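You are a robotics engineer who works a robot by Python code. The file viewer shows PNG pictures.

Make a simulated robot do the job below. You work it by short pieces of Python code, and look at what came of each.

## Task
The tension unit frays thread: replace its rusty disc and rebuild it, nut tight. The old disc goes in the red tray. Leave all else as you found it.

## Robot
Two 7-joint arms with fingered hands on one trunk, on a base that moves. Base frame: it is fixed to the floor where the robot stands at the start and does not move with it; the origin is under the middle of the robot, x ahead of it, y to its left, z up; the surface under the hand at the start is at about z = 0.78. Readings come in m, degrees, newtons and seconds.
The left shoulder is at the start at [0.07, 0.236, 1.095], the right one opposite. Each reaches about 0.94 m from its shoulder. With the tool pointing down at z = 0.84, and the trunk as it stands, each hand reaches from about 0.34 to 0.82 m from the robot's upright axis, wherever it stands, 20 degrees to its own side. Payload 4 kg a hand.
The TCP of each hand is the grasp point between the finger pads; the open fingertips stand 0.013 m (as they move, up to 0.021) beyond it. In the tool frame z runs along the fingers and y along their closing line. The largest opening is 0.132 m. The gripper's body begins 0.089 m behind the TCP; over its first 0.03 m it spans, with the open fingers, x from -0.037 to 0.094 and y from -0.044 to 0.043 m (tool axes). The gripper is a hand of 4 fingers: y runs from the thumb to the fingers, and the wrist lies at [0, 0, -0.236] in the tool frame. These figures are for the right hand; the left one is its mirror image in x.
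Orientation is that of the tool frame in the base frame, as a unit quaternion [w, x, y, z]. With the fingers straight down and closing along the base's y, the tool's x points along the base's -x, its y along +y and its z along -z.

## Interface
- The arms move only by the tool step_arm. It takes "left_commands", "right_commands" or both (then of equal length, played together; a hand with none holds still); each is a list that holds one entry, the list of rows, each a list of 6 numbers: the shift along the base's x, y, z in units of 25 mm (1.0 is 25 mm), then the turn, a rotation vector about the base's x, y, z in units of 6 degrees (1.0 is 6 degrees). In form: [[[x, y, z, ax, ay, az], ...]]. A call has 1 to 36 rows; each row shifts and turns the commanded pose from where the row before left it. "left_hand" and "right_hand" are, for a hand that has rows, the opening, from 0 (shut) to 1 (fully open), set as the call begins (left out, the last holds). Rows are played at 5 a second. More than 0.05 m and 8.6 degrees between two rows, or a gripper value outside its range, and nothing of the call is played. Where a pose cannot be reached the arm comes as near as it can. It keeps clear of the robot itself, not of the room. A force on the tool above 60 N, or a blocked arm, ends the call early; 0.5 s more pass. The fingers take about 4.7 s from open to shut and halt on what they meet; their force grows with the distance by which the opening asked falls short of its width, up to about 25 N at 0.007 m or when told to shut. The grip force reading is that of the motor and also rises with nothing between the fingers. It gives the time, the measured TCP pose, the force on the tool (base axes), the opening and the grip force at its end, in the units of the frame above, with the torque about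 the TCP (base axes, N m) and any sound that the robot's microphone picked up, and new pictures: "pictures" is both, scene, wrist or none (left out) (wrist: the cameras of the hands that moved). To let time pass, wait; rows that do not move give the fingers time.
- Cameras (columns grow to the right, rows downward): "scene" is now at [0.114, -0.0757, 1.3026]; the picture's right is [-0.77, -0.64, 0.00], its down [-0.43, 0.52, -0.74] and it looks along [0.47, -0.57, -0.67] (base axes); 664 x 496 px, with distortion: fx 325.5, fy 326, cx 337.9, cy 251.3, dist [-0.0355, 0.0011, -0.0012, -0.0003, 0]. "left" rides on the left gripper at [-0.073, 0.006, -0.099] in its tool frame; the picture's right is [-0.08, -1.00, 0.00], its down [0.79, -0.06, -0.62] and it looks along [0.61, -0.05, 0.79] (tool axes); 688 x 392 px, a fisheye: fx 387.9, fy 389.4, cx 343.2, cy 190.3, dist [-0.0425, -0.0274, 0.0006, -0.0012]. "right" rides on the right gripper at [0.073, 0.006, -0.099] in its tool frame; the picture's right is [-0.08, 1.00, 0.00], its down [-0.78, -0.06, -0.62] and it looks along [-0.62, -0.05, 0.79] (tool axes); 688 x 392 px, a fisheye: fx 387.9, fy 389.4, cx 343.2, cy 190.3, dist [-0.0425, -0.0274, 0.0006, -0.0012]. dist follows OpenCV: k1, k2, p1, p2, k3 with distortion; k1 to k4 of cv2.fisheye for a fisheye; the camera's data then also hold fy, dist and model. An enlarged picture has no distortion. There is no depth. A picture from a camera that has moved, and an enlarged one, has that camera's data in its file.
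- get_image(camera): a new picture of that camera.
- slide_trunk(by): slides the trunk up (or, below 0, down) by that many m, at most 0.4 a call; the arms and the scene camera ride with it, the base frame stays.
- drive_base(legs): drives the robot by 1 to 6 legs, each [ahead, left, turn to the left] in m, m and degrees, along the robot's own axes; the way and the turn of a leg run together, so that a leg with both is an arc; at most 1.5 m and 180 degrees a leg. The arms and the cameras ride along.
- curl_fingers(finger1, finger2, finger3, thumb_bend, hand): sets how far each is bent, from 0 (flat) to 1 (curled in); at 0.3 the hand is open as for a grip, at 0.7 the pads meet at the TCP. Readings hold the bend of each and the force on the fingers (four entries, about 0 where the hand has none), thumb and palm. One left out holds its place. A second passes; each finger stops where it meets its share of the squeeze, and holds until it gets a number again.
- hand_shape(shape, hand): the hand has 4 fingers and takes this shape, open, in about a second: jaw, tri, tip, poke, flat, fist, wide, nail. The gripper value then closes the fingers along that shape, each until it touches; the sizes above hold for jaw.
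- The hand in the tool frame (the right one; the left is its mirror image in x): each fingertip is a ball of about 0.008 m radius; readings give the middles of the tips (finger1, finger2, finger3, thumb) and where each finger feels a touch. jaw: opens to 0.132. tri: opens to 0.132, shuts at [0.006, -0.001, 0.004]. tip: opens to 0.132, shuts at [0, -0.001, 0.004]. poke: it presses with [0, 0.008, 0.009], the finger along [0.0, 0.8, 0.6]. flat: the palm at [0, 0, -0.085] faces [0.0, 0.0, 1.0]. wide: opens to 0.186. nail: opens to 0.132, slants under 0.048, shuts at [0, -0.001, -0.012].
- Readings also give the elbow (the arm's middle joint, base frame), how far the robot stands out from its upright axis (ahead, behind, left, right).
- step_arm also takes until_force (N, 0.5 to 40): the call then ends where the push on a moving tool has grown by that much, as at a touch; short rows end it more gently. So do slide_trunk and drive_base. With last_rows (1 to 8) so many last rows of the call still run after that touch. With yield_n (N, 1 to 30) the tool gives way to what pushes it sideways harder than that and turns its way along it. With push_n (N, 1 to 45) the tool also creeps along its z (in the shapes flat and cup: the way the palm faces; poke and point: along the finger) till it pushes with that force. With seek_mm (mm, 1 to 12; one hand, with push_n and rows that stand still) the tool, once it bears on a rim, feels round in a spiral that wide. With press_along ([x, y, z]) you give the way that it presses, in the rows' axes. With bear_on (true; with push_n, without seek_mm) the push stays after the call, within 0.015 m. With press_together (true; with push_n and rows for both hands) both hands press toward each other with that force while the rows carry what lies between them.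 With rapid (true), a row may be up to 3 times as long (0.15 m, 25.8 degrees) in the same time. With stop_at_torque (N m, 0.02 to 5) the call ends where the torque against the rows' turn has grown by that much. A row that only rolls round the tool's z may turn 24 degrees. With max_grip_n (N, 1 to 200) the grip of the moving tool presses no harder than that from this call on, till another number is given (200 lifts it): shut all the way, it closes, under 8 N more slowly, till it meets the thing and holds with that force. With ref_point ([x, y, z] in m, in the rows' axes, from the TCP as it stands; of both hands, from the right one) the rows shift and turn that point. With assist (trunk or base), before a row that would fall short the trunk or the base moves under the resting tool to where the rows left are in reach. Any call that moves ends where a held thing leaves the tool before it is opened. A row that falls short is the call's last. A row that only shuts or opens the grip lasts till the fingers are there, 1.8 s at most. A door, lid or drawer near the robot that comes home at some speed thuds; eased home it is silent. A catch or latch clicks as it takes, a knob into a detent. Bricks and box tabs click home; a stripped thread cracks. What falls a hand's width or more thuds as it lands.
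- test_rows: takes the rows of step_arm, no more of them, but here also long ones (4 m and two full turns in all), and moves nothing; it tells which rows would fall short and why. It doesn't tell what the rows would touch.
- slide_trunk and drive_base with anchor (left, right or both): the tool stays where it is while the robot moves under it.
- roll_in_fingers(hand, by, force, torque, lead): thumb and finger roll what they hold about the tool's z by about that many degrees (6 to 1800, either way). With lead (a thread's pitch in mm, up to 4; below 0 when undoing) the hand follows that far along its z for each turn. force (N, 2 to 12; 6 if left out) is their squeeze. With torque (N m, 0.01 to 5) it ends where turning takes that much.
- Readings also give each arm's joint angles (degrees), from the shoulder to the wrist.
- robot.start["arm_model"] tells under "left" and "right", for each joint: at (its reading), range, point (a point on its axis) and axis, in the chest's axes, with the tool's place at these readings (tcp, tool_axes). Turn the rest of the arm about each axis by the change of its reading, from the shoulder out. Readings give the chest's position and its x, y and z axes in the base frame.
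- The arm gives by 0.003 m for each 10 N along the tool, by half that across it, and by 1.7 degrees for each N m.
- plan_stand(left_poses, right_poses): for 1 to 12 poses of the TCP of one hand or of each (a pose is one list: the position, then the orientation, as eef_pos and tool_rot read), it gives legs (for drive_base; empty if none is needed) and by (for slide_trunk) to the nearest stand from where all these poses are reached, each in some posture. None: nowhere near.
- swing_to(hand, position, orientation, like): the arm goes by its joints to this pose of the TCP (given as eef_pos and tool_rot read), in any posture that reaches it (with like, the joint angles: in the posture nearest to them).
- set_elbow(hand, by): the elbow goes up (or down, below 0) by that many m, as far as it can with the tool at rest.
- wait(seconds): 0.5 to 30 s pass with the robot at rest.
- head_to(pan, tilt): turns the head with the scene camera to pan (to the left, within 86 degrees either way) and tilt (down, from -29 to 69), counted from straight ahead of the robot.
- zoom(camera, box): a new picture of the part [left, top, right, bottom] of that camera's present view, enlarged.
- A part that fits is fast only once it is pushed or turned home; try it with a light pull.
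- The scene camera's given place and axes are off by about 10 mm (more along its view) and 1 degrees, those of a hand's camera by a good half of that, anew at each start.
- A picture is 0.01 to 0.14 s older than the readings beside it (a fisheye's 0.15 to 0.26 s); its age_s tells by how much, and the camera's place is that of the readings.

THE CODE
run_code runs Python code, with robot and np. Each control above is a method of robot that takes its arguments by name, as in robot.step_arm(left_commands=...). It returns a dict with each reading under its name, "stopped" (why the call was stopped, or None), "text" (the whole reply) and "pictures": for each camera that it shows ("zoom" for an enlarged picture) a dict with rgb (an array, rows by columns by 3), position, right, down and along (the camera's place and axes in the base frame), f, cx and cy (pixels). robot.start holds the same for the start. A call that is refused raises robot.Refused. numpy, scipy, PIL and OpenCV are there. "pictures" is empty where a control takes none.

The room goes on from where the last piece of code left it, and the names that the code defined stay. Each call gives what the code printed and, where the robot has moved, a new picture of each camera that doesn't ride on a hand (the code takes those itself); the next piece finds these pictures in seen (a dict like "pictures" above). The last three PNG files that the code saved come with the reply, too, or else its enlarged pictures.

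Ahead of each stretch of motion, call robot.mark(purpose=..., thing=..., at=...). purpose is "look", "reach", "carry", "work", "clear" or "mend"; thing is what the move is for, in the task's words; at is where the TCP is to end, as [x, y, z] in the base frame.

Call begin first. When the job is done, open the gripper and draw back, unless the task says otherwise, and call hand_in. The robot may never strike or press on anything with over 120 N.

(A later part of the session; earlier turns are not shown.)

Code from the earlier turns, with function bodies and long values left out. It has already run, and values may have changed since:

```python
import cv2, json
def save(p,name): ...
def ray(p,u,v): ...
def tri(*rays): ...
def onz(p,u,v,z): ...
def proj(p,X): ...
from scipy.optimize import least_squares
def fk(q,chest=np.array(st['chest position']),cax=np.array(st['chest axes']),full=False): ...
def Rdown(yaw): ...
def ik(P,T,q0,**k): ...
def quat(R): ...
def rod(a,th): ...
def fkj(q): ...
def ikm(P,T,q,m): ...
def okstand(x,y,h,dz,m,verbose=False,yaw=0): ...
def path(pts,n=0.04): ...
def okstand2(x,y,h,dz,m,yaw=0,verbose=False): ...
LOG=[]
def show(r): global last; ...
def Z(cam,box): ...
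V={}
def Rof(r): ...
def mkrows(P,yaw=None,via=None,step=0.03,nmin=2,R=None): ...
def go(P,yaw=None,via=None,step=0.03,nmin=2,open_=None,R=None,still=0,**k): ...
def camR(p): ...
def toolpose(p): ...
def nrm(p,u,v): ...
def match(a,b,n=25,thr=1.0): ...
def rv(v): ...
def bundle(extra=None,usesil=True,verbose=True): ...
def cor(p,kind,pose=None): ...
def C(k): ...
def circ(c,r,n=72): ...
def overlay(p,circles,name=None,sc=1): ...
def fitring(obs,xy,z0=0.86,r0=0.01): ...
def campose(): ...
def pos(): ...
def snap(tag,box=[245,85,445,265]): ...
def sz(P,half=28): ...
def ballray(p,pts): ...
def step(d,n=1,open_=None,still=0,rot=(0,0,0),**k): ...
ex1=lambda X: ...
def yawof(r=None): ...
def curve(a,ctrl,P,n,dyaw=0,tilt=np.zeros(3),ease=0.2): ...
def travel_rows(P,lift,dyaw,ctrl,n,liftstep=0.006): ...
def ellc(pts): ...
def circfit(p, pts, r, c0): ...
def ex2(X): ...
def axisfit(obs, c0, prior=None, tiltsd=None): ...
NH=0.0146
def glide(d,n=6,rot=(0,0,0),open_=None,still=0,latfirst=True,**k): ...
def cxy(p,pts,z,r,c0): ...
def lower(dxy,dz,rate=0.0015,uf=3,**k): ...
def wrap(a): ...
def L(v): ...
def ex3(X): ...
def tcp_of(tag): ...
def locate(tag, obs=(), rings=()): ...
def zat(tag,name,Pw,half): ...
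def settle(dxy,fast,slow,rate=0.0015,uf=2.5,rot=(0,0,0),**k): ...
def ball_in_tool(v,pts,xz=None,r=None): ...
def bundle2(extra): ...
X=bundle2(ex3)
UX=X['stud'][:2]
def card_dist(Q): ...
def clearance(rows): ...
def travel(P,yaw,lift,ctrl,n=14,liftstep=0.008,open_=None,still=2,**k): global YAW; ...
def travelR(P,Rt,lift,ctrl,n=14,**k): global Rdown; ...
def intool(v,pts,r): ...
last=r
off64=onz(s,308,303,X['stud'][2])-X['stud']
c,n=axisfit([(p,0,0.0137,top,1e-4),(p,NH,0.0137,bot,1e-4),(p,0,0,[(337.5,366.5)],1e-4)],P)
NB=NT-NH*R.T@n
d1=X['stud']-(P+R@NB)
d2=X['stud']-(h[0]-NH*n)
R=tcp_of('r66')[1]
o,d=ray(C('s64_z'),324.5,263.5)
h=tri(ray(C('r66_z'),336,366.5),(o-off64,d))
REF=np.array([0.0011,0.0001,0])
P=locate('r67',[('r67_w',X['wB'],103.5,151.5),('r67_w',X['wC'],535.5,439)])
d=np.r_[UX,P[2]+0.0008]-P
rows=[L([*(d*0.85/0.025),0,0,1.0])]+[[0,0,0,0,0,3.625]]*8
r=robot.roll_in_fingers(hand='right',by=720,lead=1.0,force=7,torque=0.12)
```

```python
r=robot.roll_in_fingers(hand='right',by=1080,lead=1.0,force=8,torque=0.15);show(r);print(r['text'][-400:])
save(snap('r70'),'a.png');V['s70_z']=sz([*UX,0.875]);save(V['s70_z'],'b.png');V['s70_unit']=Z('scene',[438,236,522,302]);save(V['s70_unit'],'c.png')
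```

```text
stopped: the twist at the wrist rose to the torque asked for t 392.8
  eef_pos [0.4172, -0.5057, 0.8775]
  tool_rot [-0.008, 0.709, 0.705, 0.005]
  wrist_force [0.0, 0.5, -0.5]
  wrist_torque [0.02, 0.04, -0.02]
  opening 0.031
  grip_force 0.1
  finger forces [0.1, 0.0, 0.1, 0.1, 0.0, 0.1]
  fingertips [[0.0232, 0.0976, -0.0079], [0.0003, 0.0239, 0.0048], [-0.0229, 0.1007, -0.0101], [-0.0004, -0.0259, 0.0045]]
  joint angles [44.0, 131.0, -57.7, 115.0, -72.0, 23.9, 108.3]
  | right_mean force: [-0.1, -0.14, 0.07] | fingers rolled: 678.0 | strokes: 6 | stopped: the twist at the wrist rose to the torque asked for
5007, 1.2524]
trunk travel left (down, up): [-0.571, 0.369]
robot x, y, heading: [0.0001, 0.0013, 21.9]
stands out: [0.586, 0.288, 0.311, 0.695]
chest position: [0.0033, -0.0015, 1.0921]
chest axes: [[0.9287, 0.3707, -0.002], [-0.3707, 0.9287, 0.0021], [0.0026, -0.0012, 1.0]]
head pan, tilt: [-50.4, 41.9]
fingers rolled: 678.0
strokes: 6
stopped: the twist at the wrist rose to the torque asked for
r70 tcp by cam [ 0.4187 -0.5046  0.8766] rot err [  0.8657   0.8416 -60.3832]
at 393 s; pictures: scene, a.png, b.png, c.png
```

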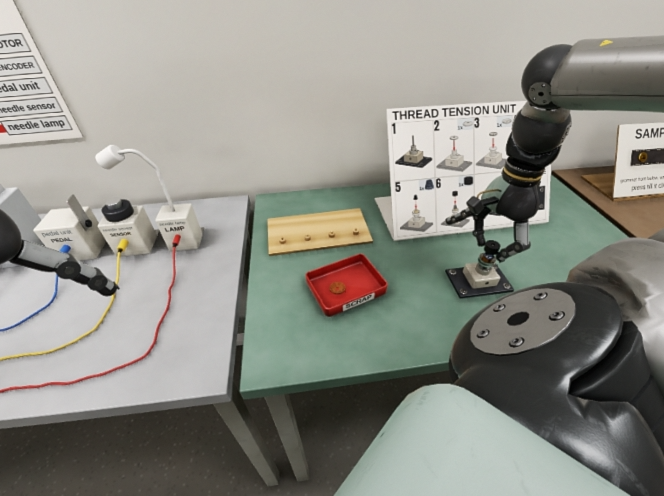

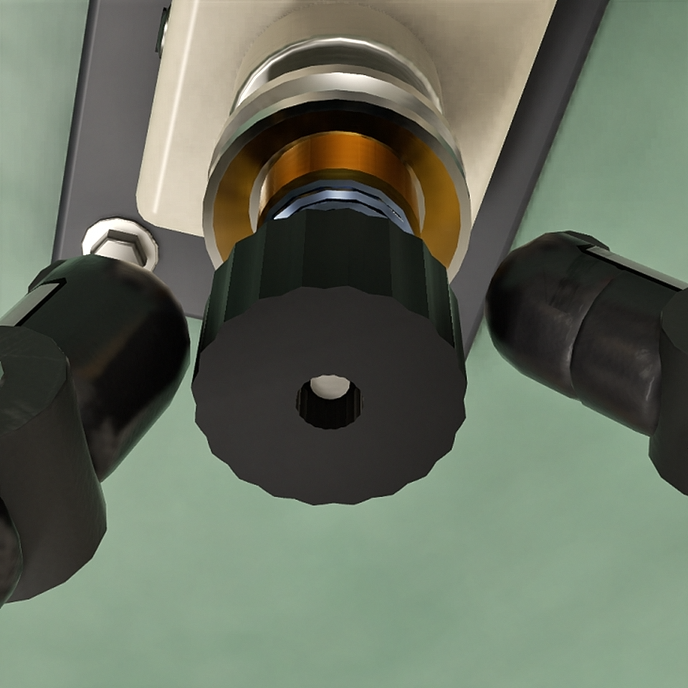

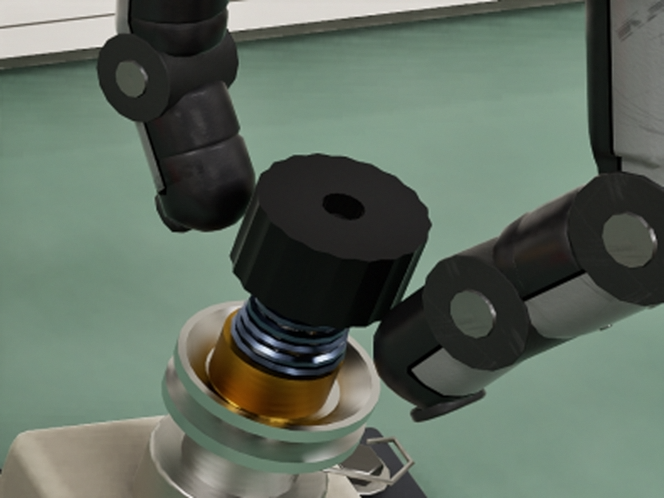

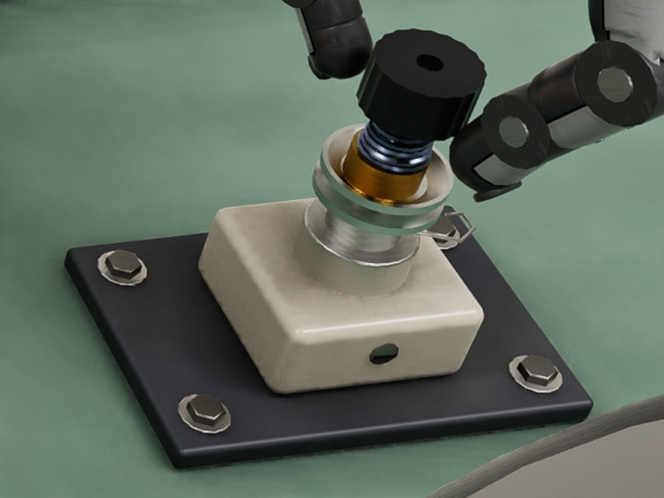

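```python
from scipy.ndimage import map_coordinates,gaussian_filter
V['r70_h']=Z('right',[306,158,374,226]);save(V['r70_h'],'a.png')
def edgefit(v,c,r,angs,w=0.0005,sign=-1,fixr=False):
    p=cor(V[v],'r');g=gaussian_filter(cv2.cvtColor(p['rgb'],cv2.COLOR_RGB2GRAY).astype(float),0.7);c=np.array(c,float)
    az=np.arctan2(*(c[:2]-p['position'][:2])[::-1])
    for it in range(3):
        pts=[]
        for a in np.radians(angs)+az:
            e=np.array([np.cos(a),np.sin(a),0]);rs=np.linspace(r-w,r+w,61);uv=np.array([proj(p,c+q*e) for q in rs]);pr=map_coordinates(g,[uv[:,1],uv[:,0]],order=3);dd=sign*np.gradient(pr);ww=np.clip(dd-0.5*dd.max(),0,None)
            if ww.sum()>0:pts.append((c+e*(rs@ww/ww.sum()))[:2])
        pts=np.array(pts);s=least_squares(lambda x:np.linalg.norm(pts-x[:2],axis=1)-(r if fixr else x[2]),np.r_[c[:2],r],x_scale=1e-3,loss='soft_l1',f_scale=3e-5,gtol=1e-15,xtol=1e-12);c[:2]=s.x[:2];r=r if fixr else s.x[2]
    return c,r,p
for v,h,sd in [('r2_nut',(334,521),(331.5,500)),('r3_z',(341.5,377.5),(342,360)),('r4_z',(340,361.5),(340.5,338)),('r69_z',(336.5,384.5),(339,353)),('r70_z',(328.5,402),(330,383))]:
    p=cor(V[v],'r');c1,r1,_=edgefit(v,onz(p,*h,0.8836),0.0033,np.arange(-125,126,5),sign=1,fixr=True);c2,r2,_=edgefit(v,onz(p,*sd,0.8836),0.00205,np.arange(-45,46,5),sign=-1,fixr=True)
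    o=p['position'];hd=np.linalg.norm(c2[:2]-o[:2]);print(v,'stud depth mm',(np.linalg.norm(c1[:2]-o[:2])-hd)/hd*(o[2]-0.8836)*1e3)
```

```text
r2_nut stud depth mm 3.651475337158639
r3_z stud depth mm 3.6057789607198205
r4_z stud depth mm 4.75224133451702
r69_z stud depth mm 6.313485199981095
r70_z stud depth mm 3.6012131421188363
at 393 s; pictures: a.png
```

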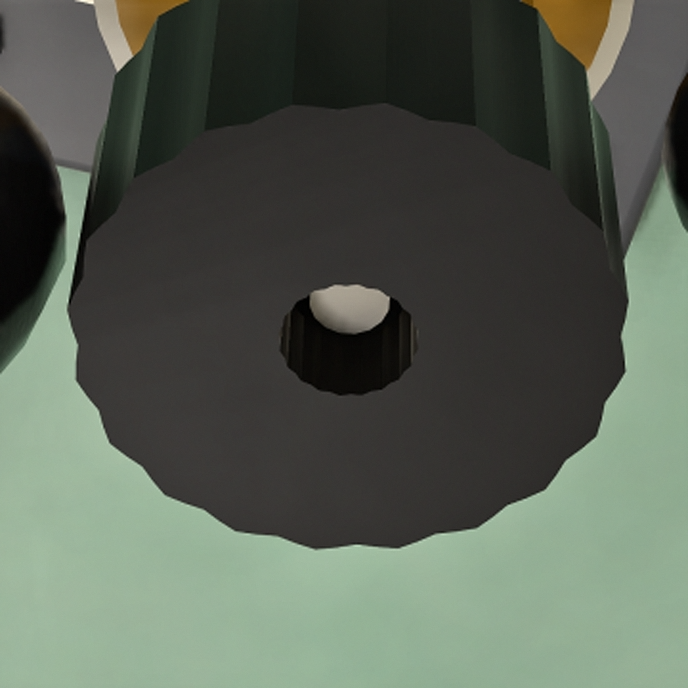

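```python
a=pos();T=np.array([0.395,-0.53,0.99])
robot.mark(purpose='clear',thing='nut',at=L(T))
rows=[[0]*6]+curve(a,[a+[0,0,0.08]],T,10,ease=0.35)
print(robot.test_rows(right_commands=[rows])['text'].split('\n')[0],clearance(rows))
r=robot.step_arm(right_commands=[rows],right_hand=0.8);show(r)
save(Z('scene',[438,236,522,302]),'a.png');save(Z('scene',[255,195,415,330]),'b.png');save(sz([*UX,0.862],22),'c.png')
print([l for q in LOG for l in q['text'].split('\n') if 'sound' in l or 'heard' in l or 'crack' in l])
```

```text
every row is in reach 0.08494994914776235
stopped: None t 396.9
  eef_pos [0.3946, -0.5308, 0.9898]
  tool_rot [-0.007, 0.709, 0.705, 0.005]
  wrist_force [0.2, -0.4, -0.3]
  wrist_torque [-0.02, 0.0, -0.02]
  opening 0.1041
  grip_force 0.0
  finger forces [0.0, 0.0, 0.0, 0.1, 0.0, 0.0]
  fingertips [[0.0234, 0.1016, -0.0119], [-0.0004, 0.0614, 0.0051], [-0.023, 0.1023, -0.0121], [0.0006, -0.0631, 0.0027]]
  joint angles [36.3, 143.1, -48.3, 107.8, -77.6, 39.5, 96.9]
  | right joints allow a turn about the tool's z of: [70.0, -270.0]
[]
at 397 s; pictures: scene, a.png, b.png, c.png
```

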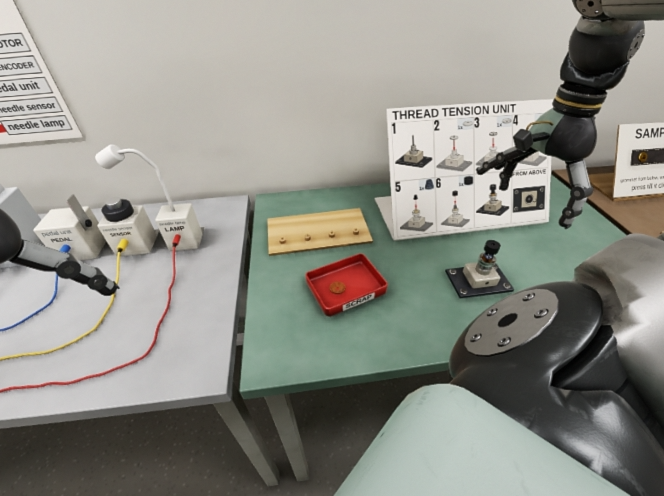

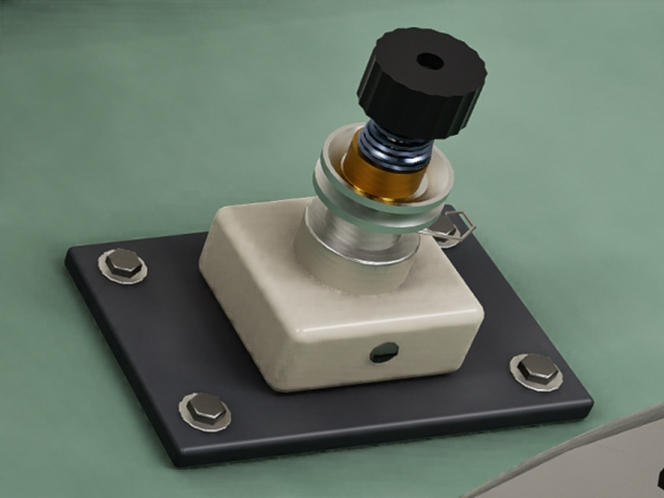

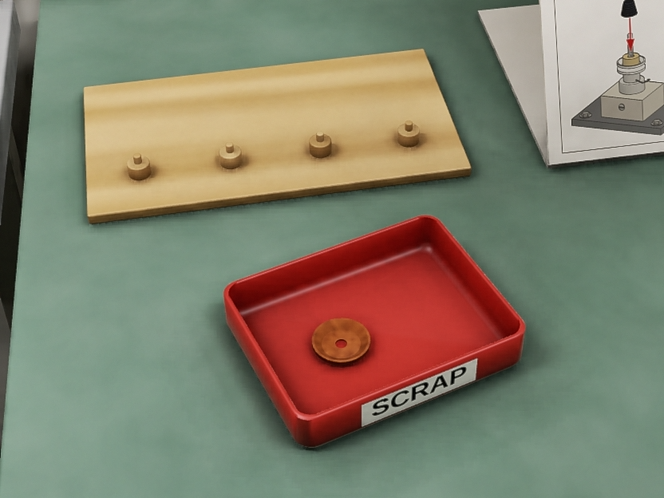

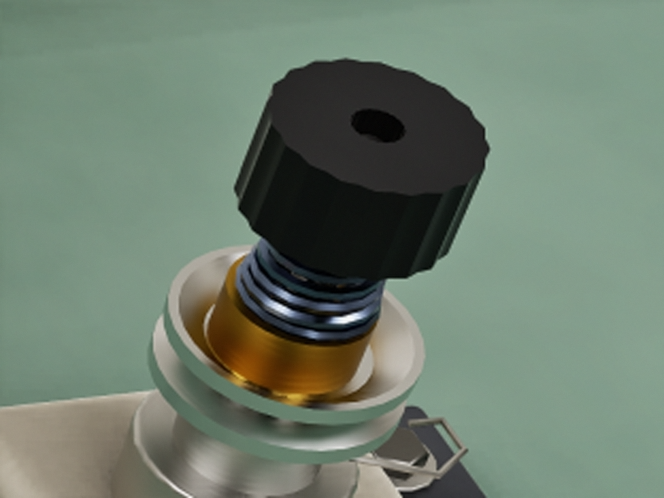

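Request:
hand_in()

```text
Handed in.
```

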